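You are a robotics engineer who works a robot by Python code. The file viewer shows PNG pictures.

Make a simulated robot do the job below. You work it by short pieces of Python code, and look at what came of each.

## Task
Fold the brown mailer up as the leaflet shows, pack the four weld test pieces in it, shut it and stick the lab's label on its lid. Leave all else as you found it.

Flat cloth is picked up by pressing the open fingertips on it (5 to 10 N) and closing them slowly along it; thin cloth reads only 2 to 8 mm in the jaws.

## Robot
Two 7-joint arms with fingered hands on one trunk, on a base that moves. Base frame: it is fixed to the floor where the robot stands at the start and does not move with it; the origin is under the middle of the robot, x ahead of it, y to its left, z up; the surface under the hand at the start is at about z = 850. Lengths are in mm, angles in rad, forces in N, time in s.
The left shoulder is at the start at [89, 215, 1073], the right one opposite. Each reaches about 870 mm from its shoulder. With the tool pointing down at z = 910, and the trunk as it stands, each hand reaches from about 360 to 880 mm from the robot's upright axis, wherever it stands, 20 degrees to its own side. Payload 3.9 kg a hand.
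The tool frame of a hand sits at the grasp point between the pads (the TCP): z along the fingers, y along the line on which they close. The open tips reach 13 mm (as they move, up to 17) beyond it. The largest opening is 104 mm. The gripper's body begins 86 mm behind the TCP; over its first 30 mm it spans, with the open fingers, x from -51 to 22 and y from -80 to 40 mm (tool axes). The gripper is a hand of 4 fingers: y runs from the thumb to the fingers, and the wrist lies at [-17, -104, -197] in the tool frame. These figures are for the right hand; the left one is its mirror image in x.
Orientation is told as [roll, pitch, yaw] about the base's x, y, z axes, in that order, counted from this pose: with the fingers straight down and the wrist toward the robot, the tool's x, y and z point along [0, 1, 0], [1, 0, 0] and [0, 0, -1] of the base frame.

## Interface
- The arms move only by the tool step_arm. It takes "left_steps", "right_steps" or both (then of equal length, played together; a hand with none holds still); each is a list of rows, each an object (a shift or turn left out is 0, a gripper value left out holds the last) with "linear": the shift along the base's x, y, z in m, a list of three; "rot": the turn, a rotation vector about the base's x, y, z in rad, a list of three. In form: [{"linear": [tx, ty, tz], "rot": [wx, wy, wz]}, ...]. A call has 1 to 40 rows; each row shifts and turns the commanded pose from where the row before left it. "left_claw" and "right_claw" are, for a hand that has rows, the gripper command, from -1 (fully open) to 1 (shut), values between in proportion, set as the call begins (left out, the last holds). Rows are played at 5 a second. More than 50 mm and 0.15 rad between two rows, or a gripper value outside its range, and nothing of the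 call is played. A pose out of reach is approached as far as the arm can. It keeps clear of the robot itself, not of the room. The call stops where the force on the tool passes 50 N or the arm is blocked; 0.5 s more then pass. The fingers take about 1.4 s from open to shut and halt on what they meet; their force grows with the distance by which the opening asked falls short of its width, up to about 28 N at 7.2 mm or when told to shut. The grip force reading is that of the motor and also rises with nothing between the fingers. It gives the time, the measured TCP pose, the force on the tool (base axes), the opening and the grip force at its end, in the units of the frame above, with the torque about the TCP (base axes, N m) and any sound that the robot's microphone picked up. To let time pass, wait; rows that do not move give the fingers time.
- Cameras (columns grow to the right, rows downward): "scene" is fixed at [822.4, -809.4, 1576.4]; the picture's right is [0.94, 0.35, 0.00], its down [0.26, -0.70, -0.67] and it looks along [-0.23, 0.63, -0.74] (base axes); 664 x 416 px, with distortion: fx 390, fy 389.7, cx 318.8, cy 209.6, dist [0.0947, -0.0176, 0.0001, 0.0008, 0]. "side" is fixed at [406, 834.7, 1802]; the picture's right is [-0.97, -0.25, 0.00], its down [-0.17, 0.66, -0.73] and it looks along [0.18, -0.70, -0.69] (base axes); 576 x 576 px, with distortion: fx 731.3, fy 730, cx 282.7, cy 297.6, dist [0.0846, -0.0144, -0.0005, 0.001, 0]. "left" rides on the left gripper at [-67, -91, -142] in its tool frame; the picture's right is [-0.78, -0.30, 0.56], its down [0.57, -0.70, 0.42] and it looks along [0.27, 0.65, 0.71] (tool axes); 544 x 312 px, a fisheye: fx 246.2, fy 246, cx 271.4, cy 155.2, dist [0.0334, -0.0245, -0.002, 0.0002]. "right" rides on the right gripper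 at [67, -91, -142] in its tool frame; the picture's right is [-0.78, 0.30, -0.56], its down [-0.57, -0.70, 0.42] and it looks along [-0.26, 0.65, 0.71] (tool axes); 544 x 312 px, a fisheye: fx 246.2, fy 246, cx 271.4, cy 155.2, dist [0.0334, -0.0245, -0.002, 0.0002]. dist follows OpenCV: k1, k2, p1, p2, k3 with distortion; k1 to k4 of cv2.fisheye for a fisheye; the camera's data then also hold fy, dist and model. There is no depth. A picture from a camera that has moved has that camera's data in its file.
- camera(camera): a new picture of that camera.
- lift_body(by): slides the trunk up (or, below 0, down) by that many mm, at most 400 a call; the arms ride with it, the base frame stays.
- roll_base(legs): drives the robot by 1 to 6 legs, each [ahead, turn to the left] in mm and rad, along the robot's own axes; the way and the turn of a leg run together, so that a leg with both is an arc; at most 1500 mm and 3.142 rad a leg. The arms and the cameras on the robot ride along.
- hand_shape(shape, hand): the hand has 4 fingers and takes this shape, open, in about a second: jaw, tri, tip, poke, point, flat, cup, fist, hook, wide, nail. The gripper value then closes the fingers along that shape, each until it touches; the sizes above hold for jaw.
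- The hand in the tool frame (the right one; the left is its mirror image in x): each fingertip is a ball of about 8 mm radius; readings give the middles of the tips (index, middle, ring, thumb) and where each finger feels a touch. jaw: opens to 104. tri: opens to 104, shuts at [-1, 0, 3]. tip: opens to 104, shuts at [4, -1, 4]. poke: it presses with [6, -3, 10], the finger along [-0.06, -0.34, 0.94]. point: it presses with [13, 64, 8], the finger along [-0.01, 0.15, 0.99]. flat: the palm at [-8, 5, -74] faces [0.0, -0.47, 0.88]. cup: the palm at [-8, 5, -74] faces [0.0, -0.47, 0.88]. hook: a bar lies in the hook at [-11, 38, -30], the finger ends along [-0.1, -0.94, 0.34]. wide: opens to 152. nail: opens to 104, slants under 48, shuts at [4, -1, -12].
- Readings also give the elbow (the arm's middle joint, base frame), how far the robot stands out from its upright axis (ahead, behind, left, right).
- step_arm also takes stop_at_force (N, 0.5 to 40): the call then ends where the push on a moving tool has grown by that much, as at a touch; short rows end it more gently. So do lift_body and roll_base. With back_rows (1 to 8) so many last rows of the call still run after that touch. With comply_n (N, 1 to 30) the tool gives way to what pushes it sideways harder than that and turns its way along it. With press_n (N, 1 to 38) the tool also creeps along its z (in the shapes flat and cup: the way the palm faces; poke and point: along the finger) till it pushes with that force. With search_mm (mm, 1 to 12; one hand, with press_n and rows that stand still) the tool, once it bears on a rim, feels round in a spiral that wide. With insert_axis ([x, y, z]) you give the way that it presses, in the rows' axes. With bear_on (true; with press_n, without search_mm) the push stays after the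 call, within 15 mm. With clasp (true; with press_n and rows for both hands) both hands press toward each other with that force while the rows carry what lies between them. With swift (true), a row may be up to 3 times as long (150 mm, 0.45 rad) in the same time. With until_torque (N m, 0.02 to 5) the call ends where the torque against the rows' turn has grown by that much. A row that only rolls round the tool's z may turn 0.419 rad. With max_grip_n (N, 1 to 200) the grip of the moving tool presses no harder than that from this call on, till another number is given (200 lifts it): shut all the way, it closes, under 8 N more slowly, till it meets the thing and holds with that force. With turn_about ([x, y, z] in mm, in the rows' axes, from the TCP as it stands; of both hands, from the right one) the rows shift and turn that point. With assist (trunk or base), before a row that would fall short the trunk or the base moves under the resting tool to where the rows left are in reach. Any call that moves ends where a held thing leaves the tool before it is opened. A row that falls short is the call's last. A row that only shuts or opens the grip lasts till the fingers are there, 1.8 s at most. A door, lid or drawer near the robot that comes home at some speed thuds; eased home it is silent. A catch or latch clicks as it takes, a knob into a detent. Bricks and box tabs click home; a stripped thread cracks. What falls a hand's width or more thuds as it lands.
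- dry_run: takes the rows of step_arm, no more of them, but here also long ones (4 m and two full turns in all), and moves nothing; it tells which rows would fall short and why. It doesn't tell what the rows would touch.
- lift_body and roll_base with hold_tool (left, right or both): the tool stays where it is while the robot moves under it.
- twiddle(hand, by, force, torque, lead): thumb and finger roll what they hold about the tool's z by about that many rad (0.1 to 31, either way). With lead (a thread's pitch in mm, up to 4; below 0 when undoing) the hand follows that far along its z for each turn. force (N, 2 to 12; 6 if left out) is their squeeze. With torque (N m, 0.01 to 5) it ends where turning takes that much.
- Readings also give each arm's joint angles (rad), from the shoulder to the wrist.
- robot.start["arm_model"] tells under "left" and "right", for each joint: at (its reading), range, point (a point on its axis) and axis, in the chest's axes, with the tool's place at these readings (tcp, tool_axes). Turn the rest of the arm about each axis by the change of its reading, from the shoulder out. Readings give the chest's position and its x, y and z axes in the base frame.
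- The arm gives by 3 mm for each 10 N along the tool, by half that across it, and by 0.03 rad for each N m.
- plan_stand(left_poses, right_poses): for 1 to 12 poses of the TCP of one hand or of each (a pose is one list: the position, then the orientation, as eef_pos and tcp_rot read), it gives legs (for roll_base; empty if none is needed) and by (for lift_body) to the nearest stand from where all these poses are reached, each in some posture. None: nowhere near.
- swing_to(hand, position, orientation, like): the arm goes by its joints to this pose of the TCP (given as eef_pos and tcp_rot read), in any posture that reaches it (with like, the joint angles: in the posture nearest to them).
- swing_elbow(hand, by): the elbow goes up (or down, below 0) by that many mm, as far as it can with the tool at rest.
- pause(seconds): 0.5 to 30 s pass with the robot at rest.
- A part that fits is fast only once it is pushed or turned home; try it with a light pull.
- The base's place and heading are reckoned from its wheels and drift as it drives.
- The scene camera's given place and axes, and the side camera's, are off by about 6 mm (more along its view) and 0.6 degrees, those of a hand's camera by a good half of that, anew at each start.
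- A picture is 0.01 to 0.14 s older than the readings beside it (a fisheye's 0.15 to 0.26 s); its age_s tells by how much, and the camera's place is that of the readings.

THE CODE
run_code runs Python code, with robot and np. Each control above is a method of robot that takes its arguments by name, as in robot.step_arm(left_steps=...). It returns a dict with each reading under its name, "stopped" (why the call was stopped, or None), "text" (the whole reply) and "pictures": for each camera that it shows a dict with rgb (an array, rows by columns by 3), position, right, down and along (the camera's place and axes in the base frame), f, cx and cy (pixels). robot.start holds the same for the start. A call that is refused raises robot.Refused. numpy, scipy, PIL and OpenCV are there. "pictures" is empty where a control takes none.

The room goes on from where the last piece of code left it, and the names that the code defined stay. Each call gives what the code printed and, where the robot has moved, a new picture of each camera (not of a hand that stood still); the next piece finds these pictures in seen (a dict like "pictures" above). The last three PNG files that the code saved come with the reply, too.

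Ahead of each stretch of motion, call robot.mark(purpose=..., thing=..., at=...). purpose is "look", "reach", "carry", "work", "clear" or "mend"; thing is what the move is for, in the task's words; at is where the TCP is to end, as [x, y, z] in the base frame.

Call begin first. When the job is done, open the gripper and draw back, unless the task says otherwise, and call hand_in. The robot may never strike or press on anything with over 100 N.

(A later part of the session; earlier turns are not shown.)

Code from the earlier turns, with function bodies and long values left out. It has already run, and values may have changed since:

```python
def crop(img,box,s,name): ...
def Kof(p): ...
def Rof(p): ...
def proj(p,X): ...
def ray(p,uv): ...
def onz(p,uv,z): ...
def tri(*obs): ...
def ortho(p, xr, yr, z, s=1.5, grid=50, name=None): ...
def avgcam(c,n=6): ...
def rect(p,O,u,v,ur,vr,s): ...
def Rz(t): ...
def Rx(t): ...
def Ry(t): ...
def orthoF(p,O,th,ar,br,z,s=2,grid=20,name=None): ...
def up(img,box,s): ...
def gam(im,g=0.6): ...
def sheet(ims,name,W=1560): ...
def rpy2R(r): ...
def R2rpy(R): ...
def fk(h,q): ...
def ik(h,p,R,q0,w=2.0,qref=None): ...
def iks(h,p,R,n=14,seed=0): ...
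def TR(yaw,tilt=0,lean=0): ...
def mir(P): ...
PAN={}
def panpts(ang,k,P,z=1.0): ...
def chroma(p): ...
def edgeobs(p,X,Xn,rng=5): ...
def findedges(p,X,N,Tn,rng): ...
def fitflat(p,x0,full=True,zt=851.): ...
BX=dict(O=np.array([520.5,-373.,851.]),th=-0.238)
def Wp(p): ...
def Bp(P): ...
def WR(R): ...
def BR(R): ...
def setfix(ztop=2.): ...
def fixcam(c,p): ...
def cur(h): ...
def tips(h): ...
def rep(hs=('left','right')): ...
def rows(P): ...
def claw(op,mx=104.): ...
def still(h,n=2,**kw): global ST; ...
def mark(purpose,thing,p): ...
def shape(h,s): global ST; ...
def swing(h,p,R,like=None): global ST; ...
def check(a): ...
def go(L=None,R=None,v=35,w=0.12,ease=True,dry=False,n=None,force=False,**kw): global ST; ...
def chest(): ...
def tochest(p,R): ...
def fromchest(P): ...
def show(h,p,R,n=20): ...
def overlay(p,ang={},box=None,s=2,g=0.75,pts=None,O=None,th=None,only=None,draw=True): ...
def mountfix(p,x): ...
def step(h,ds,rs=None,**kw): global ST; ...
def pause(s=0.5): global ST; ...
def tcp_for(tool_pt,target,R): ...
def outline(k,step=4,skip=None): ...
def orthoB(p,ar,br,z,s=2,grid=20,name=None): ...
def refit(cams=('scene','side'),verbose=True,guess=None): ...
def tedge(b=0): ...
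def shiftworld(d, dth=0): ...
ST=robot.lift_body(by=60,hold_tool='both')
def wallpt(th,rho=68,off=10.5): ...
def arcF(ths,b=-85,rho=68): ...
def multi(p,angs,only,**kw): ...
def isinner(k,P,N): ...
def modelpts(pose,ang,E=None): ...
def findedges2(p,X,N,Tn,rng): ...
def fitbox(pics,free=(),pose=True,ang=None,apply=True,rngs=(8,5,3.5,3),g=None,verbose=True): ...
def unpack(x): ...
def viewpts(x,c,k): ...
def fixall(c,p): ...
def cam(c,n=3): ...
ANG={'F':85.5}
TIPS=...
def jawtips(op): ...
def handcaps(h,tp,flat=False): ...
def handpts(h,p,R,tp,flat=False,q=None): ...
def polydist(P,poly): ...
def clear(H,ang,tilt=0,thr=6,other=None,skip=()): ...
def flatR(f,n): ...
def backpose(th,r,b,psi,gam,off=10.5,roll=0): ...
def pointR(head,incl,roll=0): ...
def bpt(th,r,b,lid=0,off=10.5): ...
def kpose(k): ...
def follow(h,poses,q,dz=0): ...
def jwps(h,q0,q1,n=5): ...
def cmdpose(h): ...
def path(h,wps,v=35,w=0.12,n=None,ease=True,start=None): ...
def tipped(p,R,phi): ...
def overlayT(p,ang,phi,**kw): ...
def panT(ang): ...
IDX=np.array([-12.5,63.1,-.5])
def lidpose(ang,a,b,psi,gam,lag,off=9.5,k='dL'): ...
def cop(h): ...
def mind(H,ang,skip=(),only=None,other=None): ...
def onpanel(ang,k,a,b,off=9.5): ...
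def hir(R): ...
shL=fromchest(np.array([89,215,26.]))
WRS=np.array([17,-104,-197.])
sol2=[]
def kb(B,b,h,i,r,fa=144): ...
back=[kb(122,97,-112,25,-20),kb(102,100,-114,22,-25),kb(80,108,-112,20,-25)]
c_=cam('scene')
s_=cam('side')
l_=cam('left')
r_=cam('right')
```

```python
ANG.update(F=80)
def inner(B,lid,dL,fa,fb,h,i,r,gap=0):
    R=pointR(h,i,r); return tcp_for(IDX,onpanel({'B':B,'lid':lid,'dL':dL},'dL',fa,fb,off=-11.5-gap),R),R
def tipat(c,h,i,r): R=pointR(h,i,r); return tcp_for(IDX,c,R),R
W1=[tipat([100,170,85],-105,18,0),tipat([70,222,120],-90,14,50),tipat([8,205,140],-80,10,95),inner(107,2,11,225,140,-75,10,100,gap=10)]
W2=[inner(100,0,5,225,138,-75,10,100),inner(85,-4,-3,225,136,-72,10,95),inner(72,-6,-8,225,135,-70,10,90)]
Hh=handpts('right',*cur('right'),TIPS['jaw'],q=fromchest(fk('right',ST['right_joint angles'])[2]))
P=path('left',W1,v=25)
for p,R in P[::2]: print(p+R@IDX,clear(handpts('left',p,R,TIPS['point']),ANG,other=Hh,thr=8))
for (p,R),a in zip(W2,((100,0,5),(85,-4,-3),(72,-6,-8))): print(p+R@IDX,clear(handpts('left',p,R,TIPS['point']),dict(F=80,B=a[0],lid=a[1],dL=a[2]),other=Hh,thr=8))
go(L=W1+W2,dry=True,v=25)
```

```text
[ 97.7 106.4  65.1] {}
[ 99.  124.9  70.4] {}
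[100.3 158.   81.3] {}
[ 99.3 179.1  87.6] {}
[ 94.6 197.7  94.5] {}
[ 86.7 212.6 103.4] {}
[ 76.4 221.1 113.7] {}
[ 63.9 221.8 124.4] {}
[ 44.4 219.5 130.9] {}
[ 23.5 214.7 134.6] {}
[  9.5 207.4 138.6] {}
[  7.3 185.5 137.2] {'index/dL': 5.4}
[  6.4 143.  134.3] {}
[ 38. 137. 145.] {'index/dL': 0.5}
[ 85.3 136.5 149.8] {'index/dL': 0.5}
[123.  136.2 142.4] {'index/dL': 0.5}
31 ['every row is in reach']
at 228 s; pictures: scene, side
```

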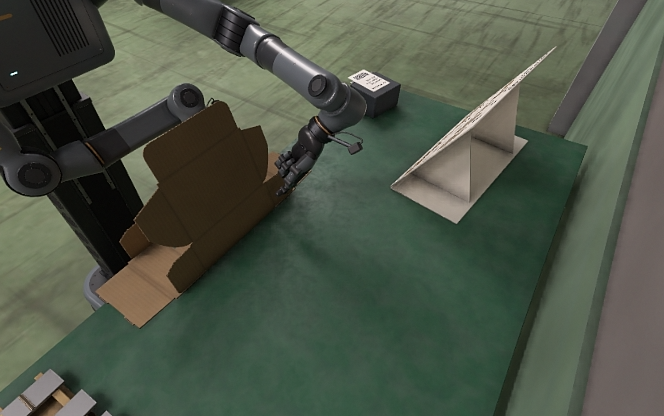

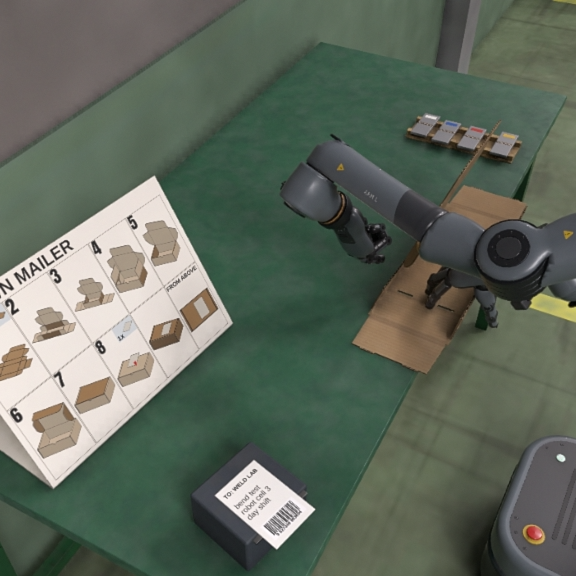

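```python
W1[2]=tipat([2,205,138],-80,10,95)
mark('mend','brown mailer',W2[-1][0])
go(L=W1+W2,v=25); pause(); rep(['left'])
c_=cam('scene');s_=cam('side');r_=cam('right'); ANG.update(B=72,lid=-5,dL=-6)
x=fitbox([c_,s_,r_],('B','lid','dL'),rngs=(8,6,4,3))
go(L=[W2[1],inner(100,0,5,225,150,-75,10,100,gap=6)],v=18); pause(); rep(['left'])
c_=cam('scene');s_=cam('side');r_=cam('right')
def bestfit(pics,free,inits,**kw):
    best=None
    for g in inits:
        a={**ANG,**g}; X,N,T,K=modelpts((BX['O'][0],BX['O'][1],BX['th']),a); sc=0
        for p in pics:
            ok,tg,n=findedges2(p,X,N,T,3); e=np.abs(np.sum((tg-proj(p,X))*n,1))[ok]; sc+=np.sum(np.exp(-e**2/2))
        if best is None or sc>best[0]: best=(sc,g)
    ANG.update(best[1]); return fitbox(pics,free,rngs=(4,3,3),**kw)
x=bestfit([c_,s_],('F','B','lid','dL'),[dict(B=b,lid=l,dL=4) for b in range(78,108,2) for l in(-4,-1,2)])
sheet([overlay(c_,ANG,box=(80,60,400,350),s=2.4),overlay(s_,ANG,box=(300,80,576,400),s=2.2,pts=tips('left'))],'a.png')
```

```text
t 235.8 stopped: None
left p [ 61.8 126.2 129.9] rpy [-79.7   1.4  11.3] F [-0.8 -1.  -0.4] open 96.0 grip 0.1 q [-0.16, 0.49, -0.05, 1.97, 1.51, -0.64, 0.46] elb [-425.4  318.5  165.1]
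   tips [[123.3, 136.0, 141.0], [43.8, 181.0, 129.2], [39.1, 188.2, 111.7], [87.7, 153.4, 151.8]]
  > left_mean force: [-0.34, -0.11, 0.28]
  > left_touch: [[-9.0, 69.1, 5.5], -, -, -]
  > right_mean force: [-2.24, -1.89, 28.86]
  > right_still pressing with: 28
  > right_touch: [[15.8, 61.1, 9.2], [-6.5, 62.5, 11.8], -, -]
pose [-1.2 -0.2] -0.16 deg; {'B': (63.0, 0.4), 'lid': (1.5, 0.5), 'dL': (10.3, 0.4)} med 0.39 n 586 {'B': 1, 'lid': 5, 'dL': 29}
t 240.4 stopped: None
left p [-28.6 146.2 121.2] rpy [-78.7  -8.1   4.9] F [ 0.1 -0.8 -0.4] open 96.0 grip 0.0 q [-0.4, 0.43, 0.12, 2.06, 1.84, -0.85, -0.01] elb [-495.9  302.3  174.3]
   tips [[32.0, 149.7, 142.8], [-40.3, 202.7, 120.4], [-41.3, 210.9, 102.8], [-3.9, 169.5, 148.2]]
  > left_mean force: [-0.04, 0.24, 0.03]
  > right_mean force: [-2.79, -1.36, 28.78]
  > right_still pressing with: 28
  > right_touch: [[16.3, 60.7, 9.5], [-7.2, 62.9, 11.7], -, -]
pose [1.6 0. ] 0.08 deg; {'F': (79.8, 0.3), 'B': (98.8, 0.6), 'lid': (-7.2, 0.9), 'dL': (4.0, 20.0)} med 0.16 n 281 {'F': 49, 'B': 4, 'lid': 19, 'dL': 0}
at 241 s; pictures: scene, left, side, a.png
```

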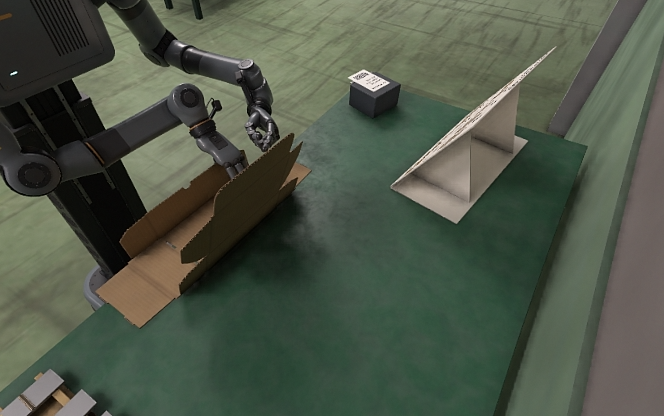

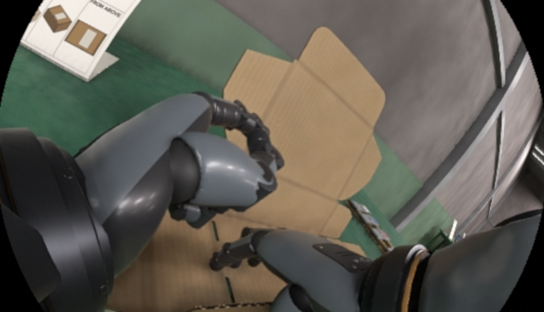

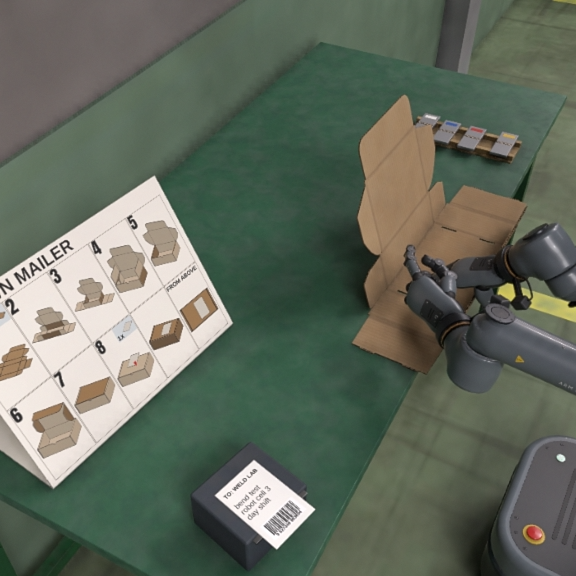

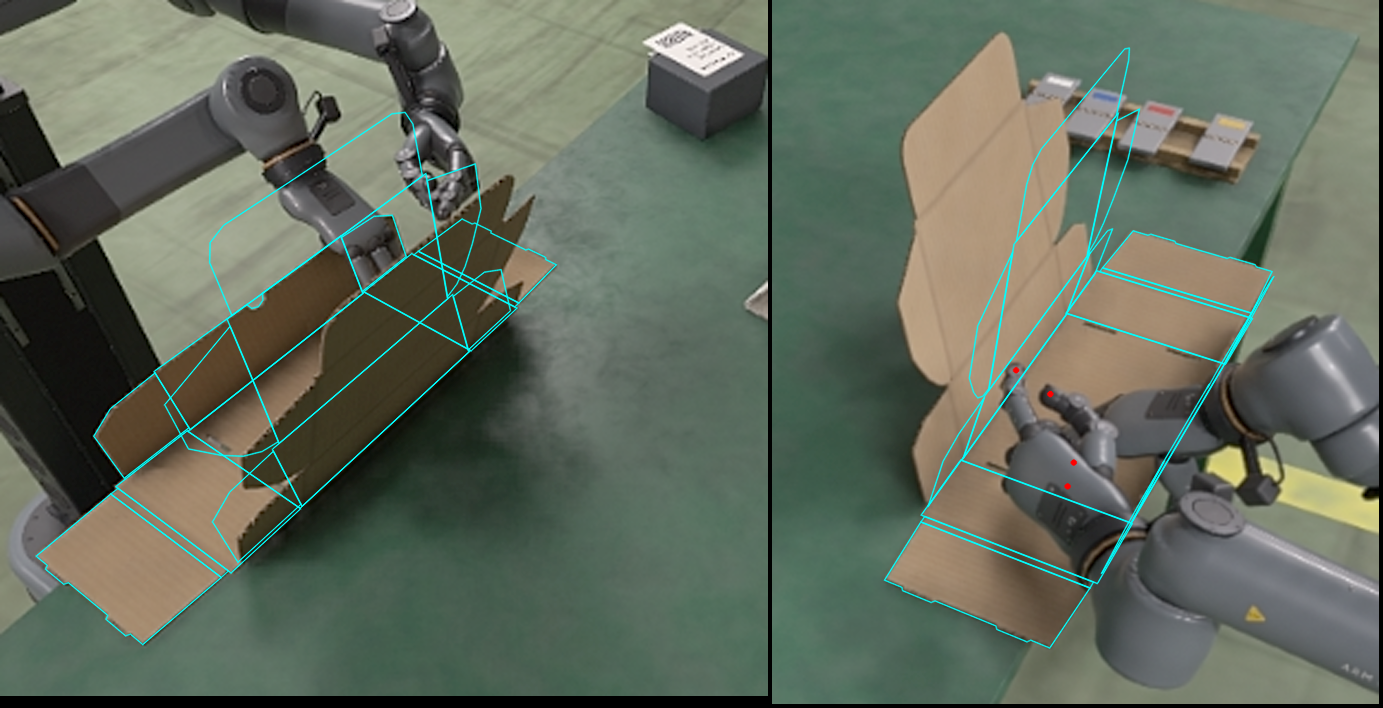

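```python
l_=cam('left')
x=bestfit([c_,s_,l_],('F','B','lid','dL'),[dict(B=b,lid=l,dL=10) for b in range(60,80,2) for l in(-2,1,3)])
sheet([overlay(c_,ANG,box=(80,60,400,350),s=2.4),overlay(s_,ANG,box=(300,80,576,400),s=2.2,pts=tips('left'))],'a.png')
```

```text
pose [-0.1  0. ] -0.09 deg; {'F': (80.0, 0.3), 'B': (73.3, 0.3), 'lid': (-1.4, 0.4), 'dL': (9.6, 0.3)} med 0.23 n 466 {'F': 49, 'B': 2, 'lid': 5, 'dL': 48}
at 243 s; pictures: a.png
```

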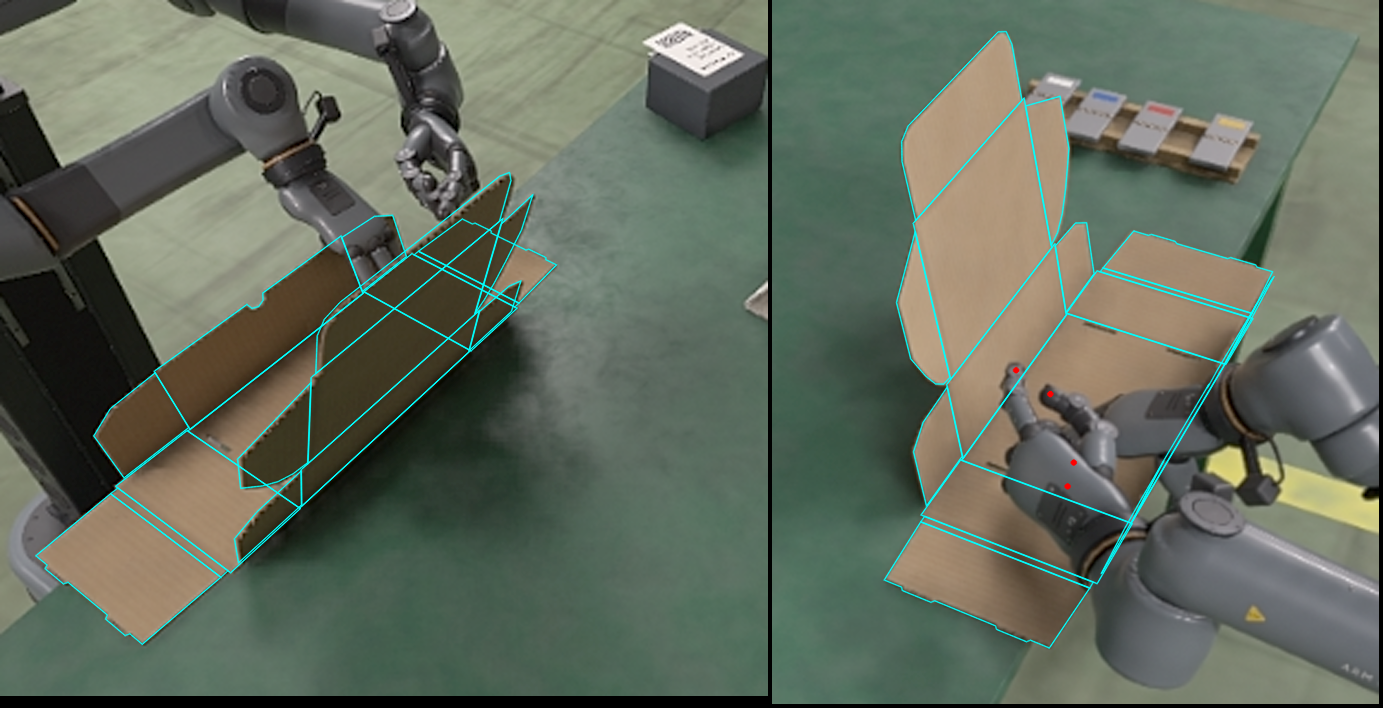

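```python
def MIR(p,R):
    Mx=np.diag([1,-1,1.]); return Mx@np.array(p,float),Mx@R@np.diag([-1,1,1.])
def earpose(ang,k,yaw,tl,rad=50,h=38,gap=0):
    fa=(76.5+h)*(1 if k[1]=='B' else -1); R=TR(yaw,tl)
    return tcp_for(IDX,onpanel(ang,k,fa,117+rad,off=9.5+gap),R),R
Rh=TR(90,2); ph=np.array([0,-38,13.]); Hh=handpts('right',ph,Rh,TIPS['jaw'])
EF=[(dict(F=F_,eFL=e),y,t,g) for F_,e,y,t,g in[(80,0,-48,25,8),(86,15,-50,25,0),(89,35,-56,25,0),(89,60,-65,25,0),(88,85,-75,25,0),(87,105,-83,25,0),(86,123,-88,25,0)]]
WF=[earpose(a,'eFL',y,t,gap=g) for a,y,t,g in EF]
for (a,_,_,_),(p,R) in zip(EF,WF): print(a,p+R@IDX,clear(handpts('left',p,R,TIPS['point']),{**ANG,**a},other=Hh,thr=6))
EB=[(dict(B=B_,eBL=e,eFL=86,F=85),y,t,g) for B_,e,y,t,g in[(73,0,-80,16,7),(85,10,-80,17,0),(91,32,-78,20,0),(91,60,-72,22,0),(90,85,-66,22,0),(90,105,-62,22,0),(90,123,-60,22,0)]]
WB=[earpose(a,'eBL',y,t,gap=g,h=36) for a,y,t,g in EB]
for (a,_,_,_),(p,R) in zip(EB,WB): print(a,p+R@IDX,np.linalg.norm(p+R@WRS-shL).round(),clear(handpts('left',p,R,TIPS['point']),{**ANG,**a},other=Hh,thr=6))
pre=[tipat([20,205,135],-80,15,105),(tcp_for(IDX,[-70,215,85],TR(-55,30,-20)),TR(-55,30,-20)),(tcp_for(IDX,[-104,195,48],TR(-48,25)),TR(-48,25)),WF[0]]
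p0,Rr0=cur('right')
WRr=[(p0+[0,0,40],Rr0),([-62,100,103],TR(5,2)),([-25,20,108],TR(50,2)),([0,-38,85],Rh),(ph+[0,0,5],Rh)]
PL=path('left',pre,n=30);PR=path('right',WRr,n=30)
for (p,R),(p2,R2) in list(zip(PL,PR))[::2]:
    H2=handpts('right',p2,R2,TIPS['jaw']); print(clear(handpts('left',p,R,TIPS['point']),ANG,other=H2,thr=8),clear(H2,ANG,thr=5))
go(L=pre,R=WRr,dry=True); go(L=pre+WF+WB,dry=True,v=45,w=.15)
```

```text
{'F': 80, 'eFL': 0} [-101.3  167.    35.2] {}
{'F': 86, 'eFL': 15} [-76.4 168.   39.1] {'index/eFL': 0.5}
{'F': 89, 'eFL': 35} [-57.1 164.   39.3] {'index/eFL': 0.5}
{'F': 89, 'eFL': 60} [-39.1 151.1  39.7] {'index/eFL': 0.5}
{'F': 88, 'eFL': 85} [-29.  131.8  40.7] {'index/eFL': 0.5}
{'F': 87, 'eFL': 105} [-27.5 114.2  41.6] {'index/eFL': 0.5}
{'F': 86, 'eFL': 123} [-31.6  98.6  42.2] {'index/eFL': 0.5}
{'B': 73, 'eBL': 0, 'eFL': 86, 'F': 85} [103.8 167.   30.3] 598.0 {'thumb/eBL': 5.0, 'index/eBL': -2.4, 'index1/eBL': 2.9}
{'B': 85, 'eBL': 10, 'eFL': 86, 'F': 85} [ 81.3 168.1  36.7] 580.0 {'index/eBL': -0.4}
{'B': 91, 'eBL': 32, 'eFL': 86, 'F': 85} [ 58.3 165.   36.7] 561.0 {'index/eBL': 0.5}
{'B': 91, 'eBL': 60, 'eFL': 86, 'F': 85} [ 37.8 151.1  36.3] 527.0 {'index/eBL': 0.5}
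{'B': 90, 'eBL': 85, 'eFL': 86, 'F': 85} [ 27.6 131.8  37. ] 493.0 {'index/eBL': 0.5}
{'B': 90, 'eBL': 105, 'eFL': 86, 'F': 85} [ 25.5 114.2  37. ] 472.0 {'index/eBL': 0.5}
{'B': 90, 'eBL': 123, 'eFL': 86, 'F': 85} [28.8 98.6 37. ] 463.0 {'thumb/eFL': 4.6, 'index/eBL': 0.5}
{} {'middle/table': -6.0, 'index/table': -7.9, 'ring/table': 1.0, 'middle/base': -8.0, 'index/base': -6.4, 'ring/base': -1.0, 'index/SL': -9.9}
{} {}
{} {}
{} {}
{} {}
{} {}
{} {}
{} {}
{} {}
{} {}
{} {}
{} {}
{} {}
{} {}
{} {}
{} {'thumb/base': 3.4}
22 ['every row is in reach']
30 ['every row is in reach']
at 245 s; pictures: scene, side
```

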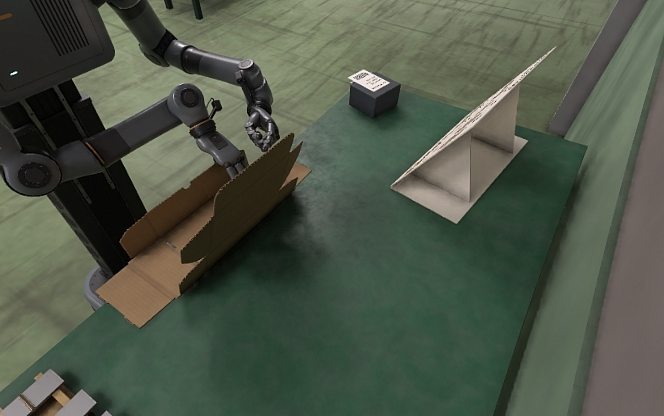

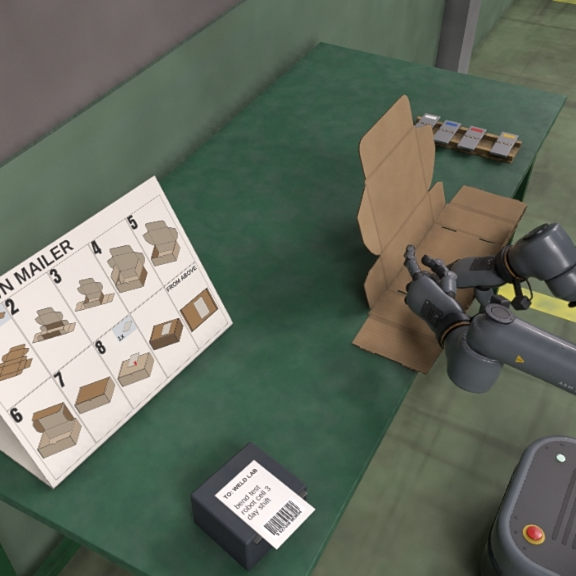

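```python
np.set_printoptions(precision=2,suppress=True,linewidth=200)
print('PAN'); 
for k,v in PAN.items(): print(k,v)
print(TIPS); print(ANG,BX)
def desc(W):
    for p,R in W: print(np.round(p,1),'z',np.round(R[:,2],2),'y',np.round(R[:,1],2),'tip',np.round(p+R@IDX,1))
for n in ['pre','WRr','WF','WB']: print(n); desc(globals()[n])
rep()
```

```text
PAN
base (None, None, None, [(-76.5, -119.5), (76.5, -119.5), (76.5, 119.5), (-76.5, 119.5)])
F ('base', (-76.5, 0), (0, 1, 0), [(-76.5, 117), (-154, 117), (-154, 10), (-147, 7), (-144, 0), (-147, -7), (-154, -10), (-154, -117), (-76.5, -117)])
B ('base', (76.5, 0), (0, -1, 0), [(76.5, 117), (154.5, 117), (154.5, -117), (76.5, -117)])
lid ('B', (154.5, 0), (0, -1, 0), [(154.5, 109.5), (303.5, 109.5), (303.5, -109.5), (154.5, -109.5)])
tuck ('lid', (303.5, 0), (0, -1, 0), [(303.5, 105), (355, 105), (369, 99), (375, 85), (375, -85), (369, -99), (355, -105), (303.5, -105)])
eFL ('F', (0, 117), (1, 0, 0), [(-79.5, 117), (-79.5, 188.5), (-136, 188.5), (-149, 165), (-152, 117)])
eBL ('B', (0, 117), (1, 0, 0), [(79.5, 117), (79.5, 188.5), (136, 188.5), (149, 165), (152, 117)])
dL ('lid', (0, 109.5), (1, 0, 0), [(157, 109.5), (161, 126), (172, 142), (190, 157.5), (220, 177.5), (272, 177.5), (296, 109.5)])
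SL ('base', (0, 119.5), (1, 0, 0), [(-77.3, 119.5), (-77.3, 198), (77.3, 198), (77.3, 119.5)])
TL ('SL', (0, 198), (1, 0, 0), [(-74, 198), (-74, 205.5), (74, 205.5), (74, 198)])
IL ('TL', (0, 205.5), (1, 0, 0), [(-74, 205.5), (-70.5, 280), (-55, 280), (-53, 283), (-28, 283), (-26, 280), (26, 280), (28, 283), (53, 283), (55, 280), (70.5, 280), (74, 205.5)])
eFR ('F', (0, -117), (-1, 0, 0), [(-79.5, -117), (-79.5, -188.5), (-136, -188.5), (-149, -165), (-152, -117)])
eBR ('B', (0, -117), (-1, 0, 0), [(79.5, -117), (79.5, -188.5), (136, -188.5), (149, -165), (152, -117)])
dR ('lid', (0, -109.5), (-1, 0, 0), [(157, -109.5), (161, -126), (172, -142), (190, -157.5), (220, -177.5), (272, -177.5), (296, -109.5)])
SR ('base', (0, -119.5), (-1, 0, 0), [(-77.3, -119.5), (-77.3, -198), (77.3, -198), (77.3, -119.5)])
TR ('SR', (0, -198), (-1, 0, 0), [(-74, -198), (-74, -205.5), (74, -205.5), (74, -198)])
IR ('TR', (0, -205.5), (-1, 0, 0), [(-74, -205.5), (-70.5, -280), (-55, -280), (-53, -283), (-28, -283), (-26, -280), (26, -280), (28, -283), (53, -283), (55, -280), (70.5, -280), (74, -205.5)])
{'jaw': [[12, 59, 3], [-11, 60, 4], [-35, 60, 0], [0, -60, 1]], 'jaw0': [[7, 8, 4], [-11, 8, 4], [-30, 8, 0], [0, -9, 3]], 'flat': [[16.3, 95.2, -24.9], [-11.1, 104.7, -18.9], [-39.3, 97.5, -23.7], [42.3, 56.4, -47.0]], 'nail': [[9.9, 34.7, -5.6], [-10.4, -2.4, -44.8], [-30.4, -6.7, -54.2], [0.4, -38, -6]], 'point': [[12.5, 63.1, -0.5], [-11.1, -6.9, -56.2], [-29.8, -9.7, -60.9], [18.4, 30.1, -25.3]]}
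{'F': 80.0208429356272, 'phi': -0.021765238654767212, 'B': 73.25007349618926, 'lid': -1.3595919474240024, 'tuck': 0.19939784259250884, 'dL': 9.560628834710885} {'O': array([ 380.12, -305.01,  850.2 ]), 'th': np.float64(-0.2690781549159206)}
pre
[-39.  210.8 110. ] z [ 0.02 -0.96 -0.29] y [ 0.98 -0.04  0.21] tip [ 20. 205. 135.]
[-90.5 264.5  49.3] z [-0.01 -0.58 -0.81] y [ 0.5  -0.71  0.5 ] tip [-70. 215.  85.]
[-132.8  245.7   20.9] z [ 0.28 -0.31 -0.91] y [ 0.61 -0.67  0.42] tip [-104.  195.   48.]
[-130.2  217.7    8.1] z [ 0.28 -0.31 -0.91] y [ 0.61 -0.67  0.42] tip [-101.3  167.    35.2]
WRr
[-70.6 111.1  52.7] z [ 0.03 -0.13 -0.99] y [1.   0.01 0.03] tip [-7.4 99.6 56.5]
[-62 100 103] z [ 0.03  0.   -1.  ] y [1.   0.09 0.03] tip [  1.9  93.  105.7]
[-25  20 108] z [ 0.02  0.03 -1.  ] y [0.64 0.77 0.03] tip [ 25.1  60.3 110.7]
[  0 -38  85] z [ 0.    0.03 -1.  ] y [0.   1.   0.03] tip [12.5 25.  87.7]
[  0. -38.  18.] z [ 0.    0.03 -1.  ] y [0.   1.   0.03] tip [12.5 25.  20.7]
WF
[-130.2  217.7    8.1] z [ 0.28 -0.31 -0.91] y [ 0.61 -0.67  0.42] tip [-101.3  167.    35.2]
[-103.4  219.7   12. ] z [ 0.27 -0.32 -0.91] y [ 0.58 -0.69  0.42] tip [-76.4 168.   39.1]
[-78.6 218.2  12.2] z [ 0.24 -0.35 -0.91] y [ 0.51 -0.75  0.42] tip [-57.1 164.   39.3]
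[-51.9 208.   12.5] z [ 0.18 -0.38 -0.91] y [ 0.38 -0.82  0.42] tip [-39.1 151.1  39.7]
[-31.6 190.1  13.6] z [ 0.11 -0.41 -0.91] y [ 0.23 -0.88  0.42] tip [-29.  131.8  40.7]
[-22.1 172.3  14.5] z [ 0.05 -0.42 -0.91] y [ 0.11 -0.9   0.42] tip [-27.5 114.2  41.6]
[-21.1 156.   15.1] z [ 0.01 -0.42 -0.91] y [ 0.03 -0.91  0.42] tip [-31.6  98.6  42.2]
WB
[105.6 228.8  12.4] z [ 0.05 -0.27 -0.96] y [ 0.17 -0.95  0.28] tip [103.8 167.   30.3]
[ 83.1 229.5  17.8] z [ 0.05 -0.29 -0.96] y [ 0.17 -0.94  0.29] tip [ 81.3 168.1  36.7]
[ 58.2 225.4  14.6] z [ 0.07 -0.33 -0.94] y [ 0.2  -0.92  0.34] tip [ 58.3 165.   36.7]
[ 31.7 210.4  12.2] z [ 0.12 -0.36 -0.93] y [ 0.29 -0.88  0.37] tip [ 37.8 151.1  36.3]
[ 15.3 190.2  12.9] z [ 0.15 -0.34 -0.93] y [ 0.38 -0.85  0.37] tip [ 27.6 131.8  37. ]
[  9.1 171.6  12.9] z [ 0.18 -0.33 -0.93] y [ 0.44 -0.82  0.37] tip [ 25.5 114.2  37. ]
[ 10.5 155.3  12.9] z [ 0.19 -0.32 -0.93] y [ 0.46 -0.8   0.37] tip [28.8 98.6 37. ]
t 240.4 stopped: None
left p [-30.04 146.08 121.2 ] rpy [-78.67  -8.08   4.87] F [ 0.12 -0.8  -0.4 ] open 96.0 grip 0.0 q [-0.4, 0.43, 0.12, 2.06, 1.84, -0.85, -0.01] elb [-497.35  302.17  174.3 ]
   tips [[30.6, 149.6, 142.8], [-41.7, 202.6, 120.4], [-42.8, 210.8, 102.8], [-5.4, 169.5, 148.2]]
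right p [-70.61 111.14  12.7 ] rpy [-7.22 -1.6   0.75] F [-2.5 -1.1 29.5] open 93.9 grip 0.1 q [0.41, -0.07, -1.27, 1.51, -0.32, -1.64, 1.31] elb [-287.43 -204.77  164.6 ]
   tips [[-16.0, 123.0, 9.1], [-10.4, 100.2, 11.6], [-10.7, 77.2, 19.2], [-130.3, 111.4, 9.5]]
  > left_mean force: [-0.04, 0.24, 0.03]
  > right_mean force: [-2.79, -1.36, 28.78]
  > right_still pressing with: 28
  > right_touch: [[16.3, 60.7, 9.5], [-7.2, 62.9, 11.7], -, -]
at 245 s; pictures: none, as the robot has not moved
```

```python
sc=cam('scene'); sd=cam('side'); l_=cam('left'); r_=cam('right')
sheet([overlay(sc,ANG,s=1.3,draw=False),overlay(sd,ANG,s=1.1,draw=False),overlay(l_,ANG,s=1.4,draw=False),overlay(r_,ANG,s=1.4,draw=False)],'a.png',W=1600)
```

```text
at 248 s; pictures: a.png
```

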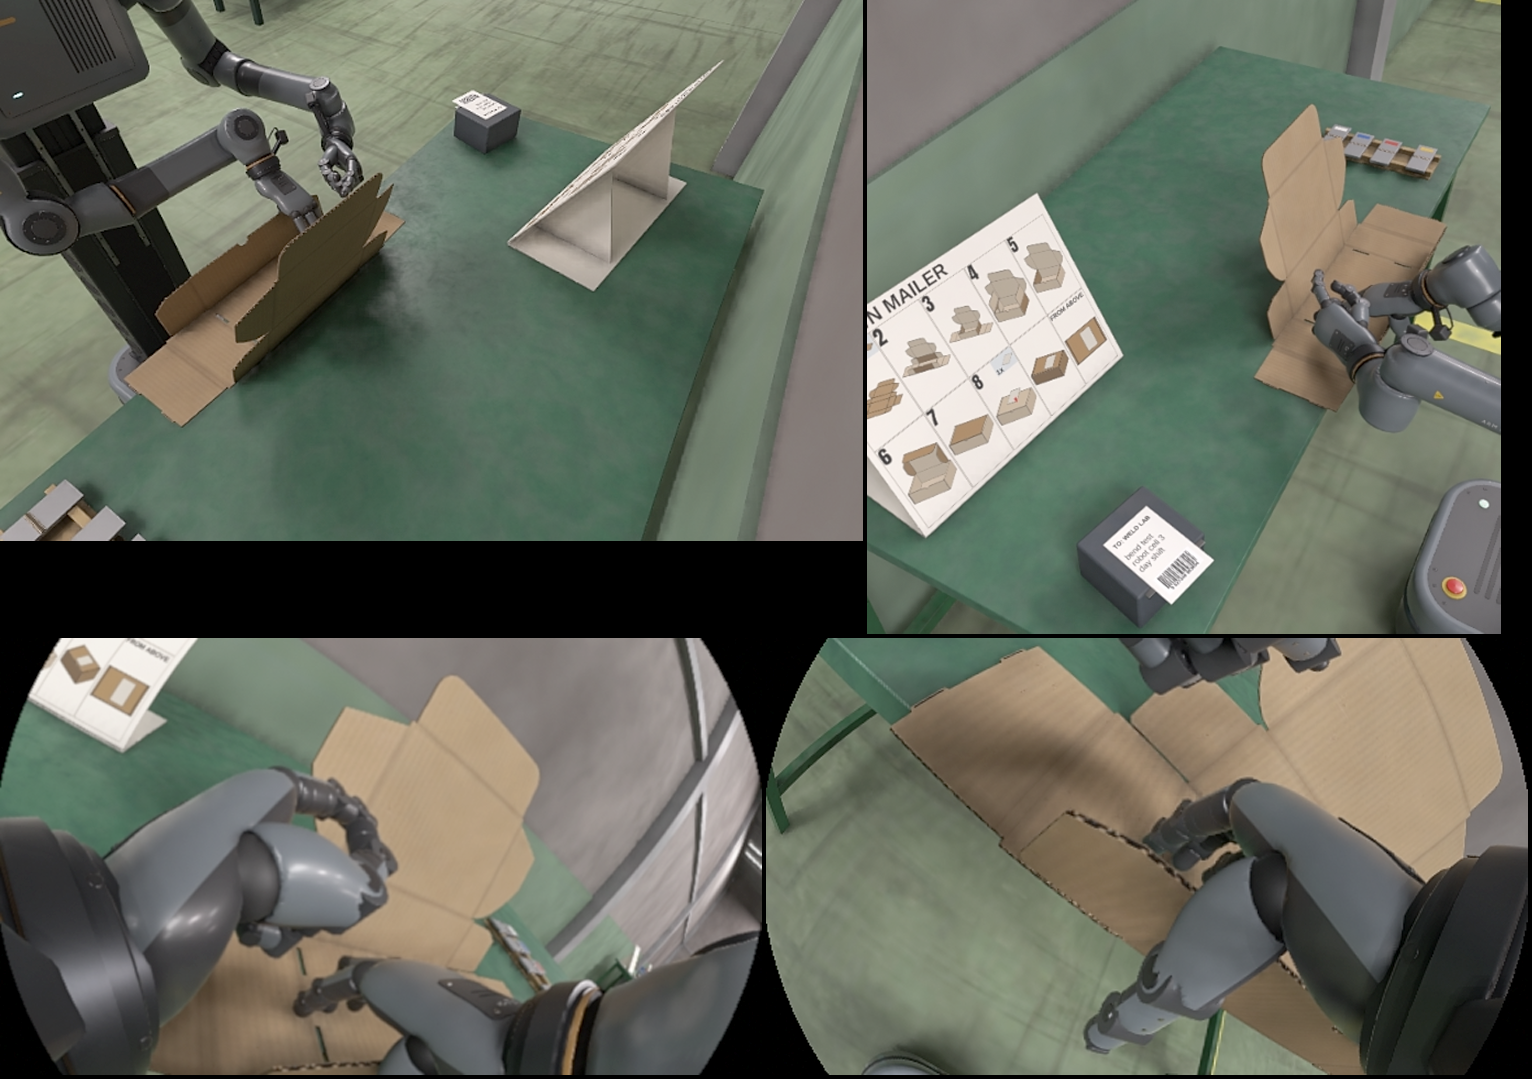

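```python
mark('reach','front-left ear of the mailer',pre[-1][0])
go(L=pre,R=WRr,v=30)
rep()
still('right',5,press_n=22,bear_on=True)
rep()
print(cop('right'))
sc=cam('scene'); sd=cam('side'); l_=cam('left'); r_=cam('right')
fitbox([sc,sd,l_,r_],['F','B','lid','dL'])
sheet([overlay(sc,ANG,(60,60,400,350),s=2.3),overlay(sd,ANG,(300,70,576,420),s=2),overlay(l_,ANG,s=1.4),overlay(r_,ANG,s=1.4)],'a.png',W=1600)
```

```text
t 254.3 stopped: None
left p [-131.49  217.17   11.1 ] rpy [ -0.34 -24.75 -48.18] F [-0.79 -0.53  0.1 ] open 96.0 grip 0.1 q [-0.66, 0.4, 0.18, 2.24, 1.45, -1.03, -1.18] elb [-573.89  288.22  207.8 ]
   tips [[-103.2, 166.2, 38.4], [-142.8, 247.0, 59.2], [-131.8, 262.8, 62.2], [-134.0, 192.6, 46.8]]
right p [ -0.03 -39.1   15.7 ] rpy [-1.55  0.69 90.76] F [-0.68 -2.05 11.5 ] open 93.8 grip 0.1 q [0.62, 0.67, -0.98, 1.83, 1.2, -1.03, -0.6] elb [-214.65 -402.85  244.  ]
   tips [[-12.7, 19.6, 12.8], [10.5, 20.0, 11.4], [34.2, 21.0, 16.3], [-0.4, -98.8, 15.0]]
  > right_touch: [-, [-6.7, 61.1, 11.7], -, -]
  > left joints allow a turn about the tool's z of: [4.363, -0.873]
  > right joints allow a turn about the tool's z of: [2.269, -2.793]
t 255.7 stopped: None
left p [-130.92  216.6    12.1 ] rpy [ -0.23 -24.75 -48.18] F [ 1.04 -0.75  0.1 ] open 96.0 grip 0.1 q [-0.66, 0.4, 0.18, 2.24, 1.45, -1.03, -1.18] elb [-573.89  288.22  207.8 ]
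   tips [[-102.6, 165.6, 39.4], [-142.3, 246.3, 60.2], [-131.4, 262.2, 63.2], [-133.4, 191.9, 47.7]]
right p [  0.59 -39.45  13.4 ] rpy [-1.89 -0.46 90.76] F [-1.61 -6.56 20.1 ] open 94.1 grip 0.1 q [0.61, 0.67, -0.97, 1.83, 1.21, -1.01, -0.62] elb [-219.92 -406.69  243.8 ]
   tips [[-12.0, 19.3, 11.6], [11.1, 19.7, 10.3], [34.8, 20.6, 15.4], [0.2, -99.1, 11.5]]
  > left_mean force: [0.21, 0.3, 0.1]
  > right_mean force: [-3.08, -4.43, 19.21]
  > right_still pressing with: 22
  > right_touch: [-, [-7.3, 62.1, 11.1], -, -]
  > right joints allow a turn about the tool's z of: [2.269, -2.793]
(array([ 7.5 , 27.06,  2.  ]), array([-1.61, -6.56, 20.1 ]), array([1259.83, -129.75,   90.  ]))
pose [-1.91 -0.43] 0.17 deg; {'F': (79.7, 0.3), 'B': (72.2, 0.3), 'lid': (0.3, 0.4), 'dL': (10.2, 0.3)} med 0.35 n 698 {'F': 159, 'B': 3, 'lid': 5, 'dL': 35}
at 257 s; pictures: scene, right, left, side, a.png
```

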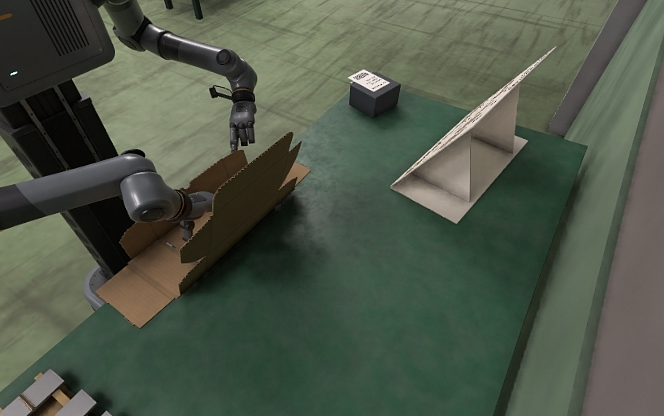

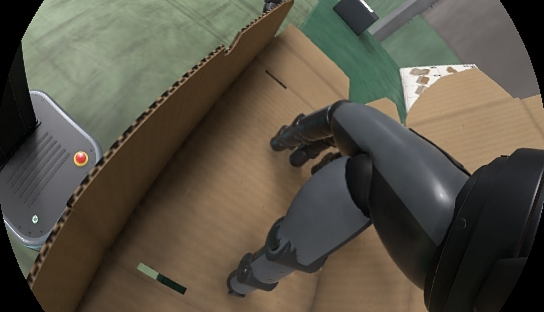

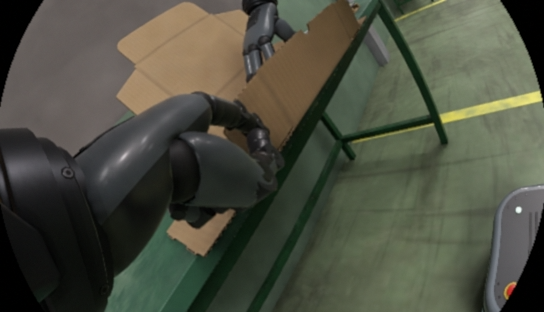

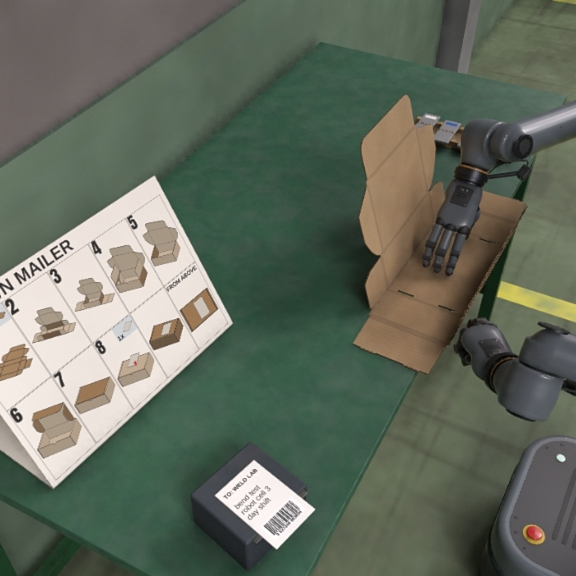

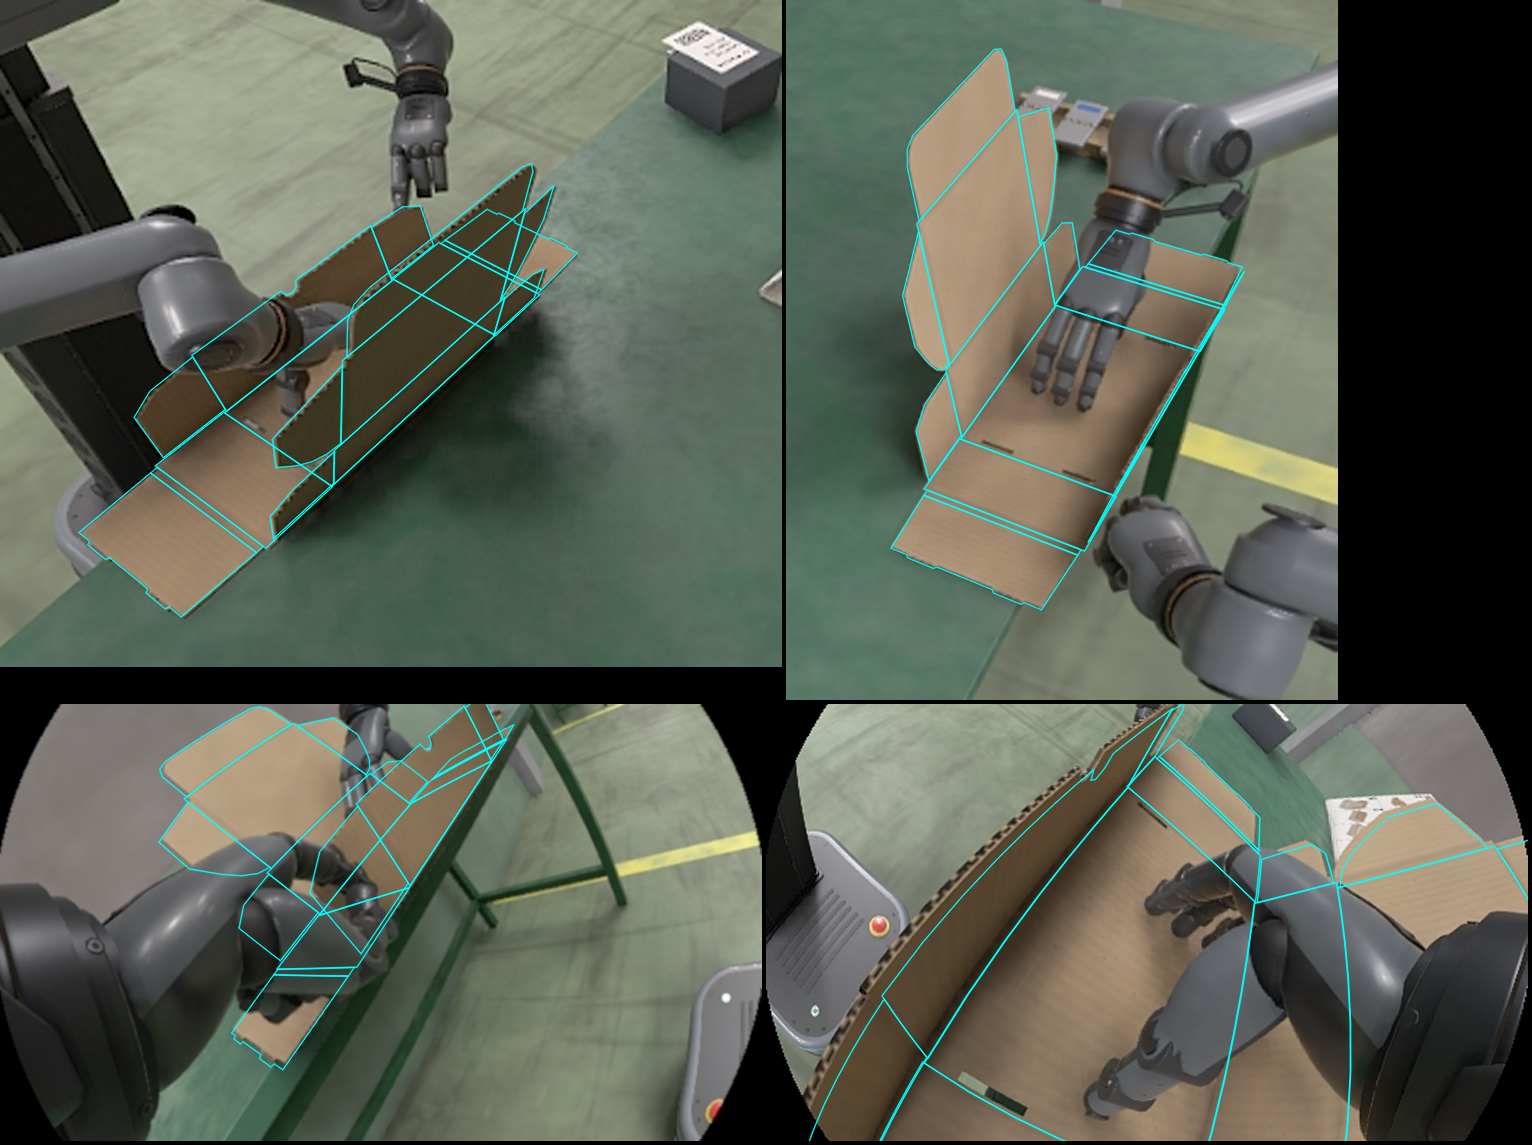

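```python
mark('work','front-left ear of the mailer',WF[-1][0])
go(L=WF[1:],v=14)
rep()
sc=cam('scene'); sd=cam('side'); l_=cam('left'); r_=cam('right')
bestfit([sc,sd,l_,r_],['F','B','lid','dL','eFL'],[{'eFL':e,'F':f} for e in (105,112,120,128) for f in (76,80,85,90)])
sheet([overlay(sc,ANG,(60,60,400,350),s=2.3),overlay(sd,ANG,(300,70,576,420),s=2),overlay(l_,ANG,s=1.4),overlay(r_,ANG,s=1.4)],'a.png',W=1600)
```

```text
t 260.9 stopped: None
left p [-22.71 156.04  12.7 ] rpy [  0.4  -25.15 -87.71] F [0.87 0.24 1.2 ] open 96.0 grip 0.0 q [0.04, 0.58, -0.07, 1.7, 1.65, -1.46, -1.38] elb [-362.09  339.02  183.7 ]
   tips [[-33.3, 98.8, 40.3], [-13.2, 186.6, 60.7], [5.2, 191.9, 63.9], [-40.6, 138.8, 48.3]]
right p [  2.24 -39.27  14.7 ] rpy [-1.89 -0.46 90.59] F [-1.83 -7.34 22.  ] open 94.0 grip 0.1 q [0.61, 0.68, -0.97, 1.83, 1.22, -1.01, -0.62] elb [-219.2  -405.62  243.8 ]
   tips [[-10.2, 19.5, 12.9], [12.9, 21.4, 12.2], [36.6, 20.7, 16.7], [1.7, -99.0, 12.8]]
  > left_touch: [[-18.1, 68.4, 5.4], -, -, -]
  > right_still pressing with: 22
  > right_touch: [-, [-6.2, 62.8, 12.7], -, -]
  > left joints allow a turn about the tool's z of: [2.269, -2.443]
pose [-0.24  0.62] -0.14 deg; {'F': (80.4, 0.2), 'B': (72.2, 0.3), 'lid': (0.2, 0.4), 'dL': (10.6, 0.3), 'eFL': (115.4, 0.9)} med 0.26 n 637 {'F': 125, 'B': 2, 'lid': 5, 'dL': 35, 'eFL': 33}
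at 262 s; pictures: scene, left, side, a.png
```

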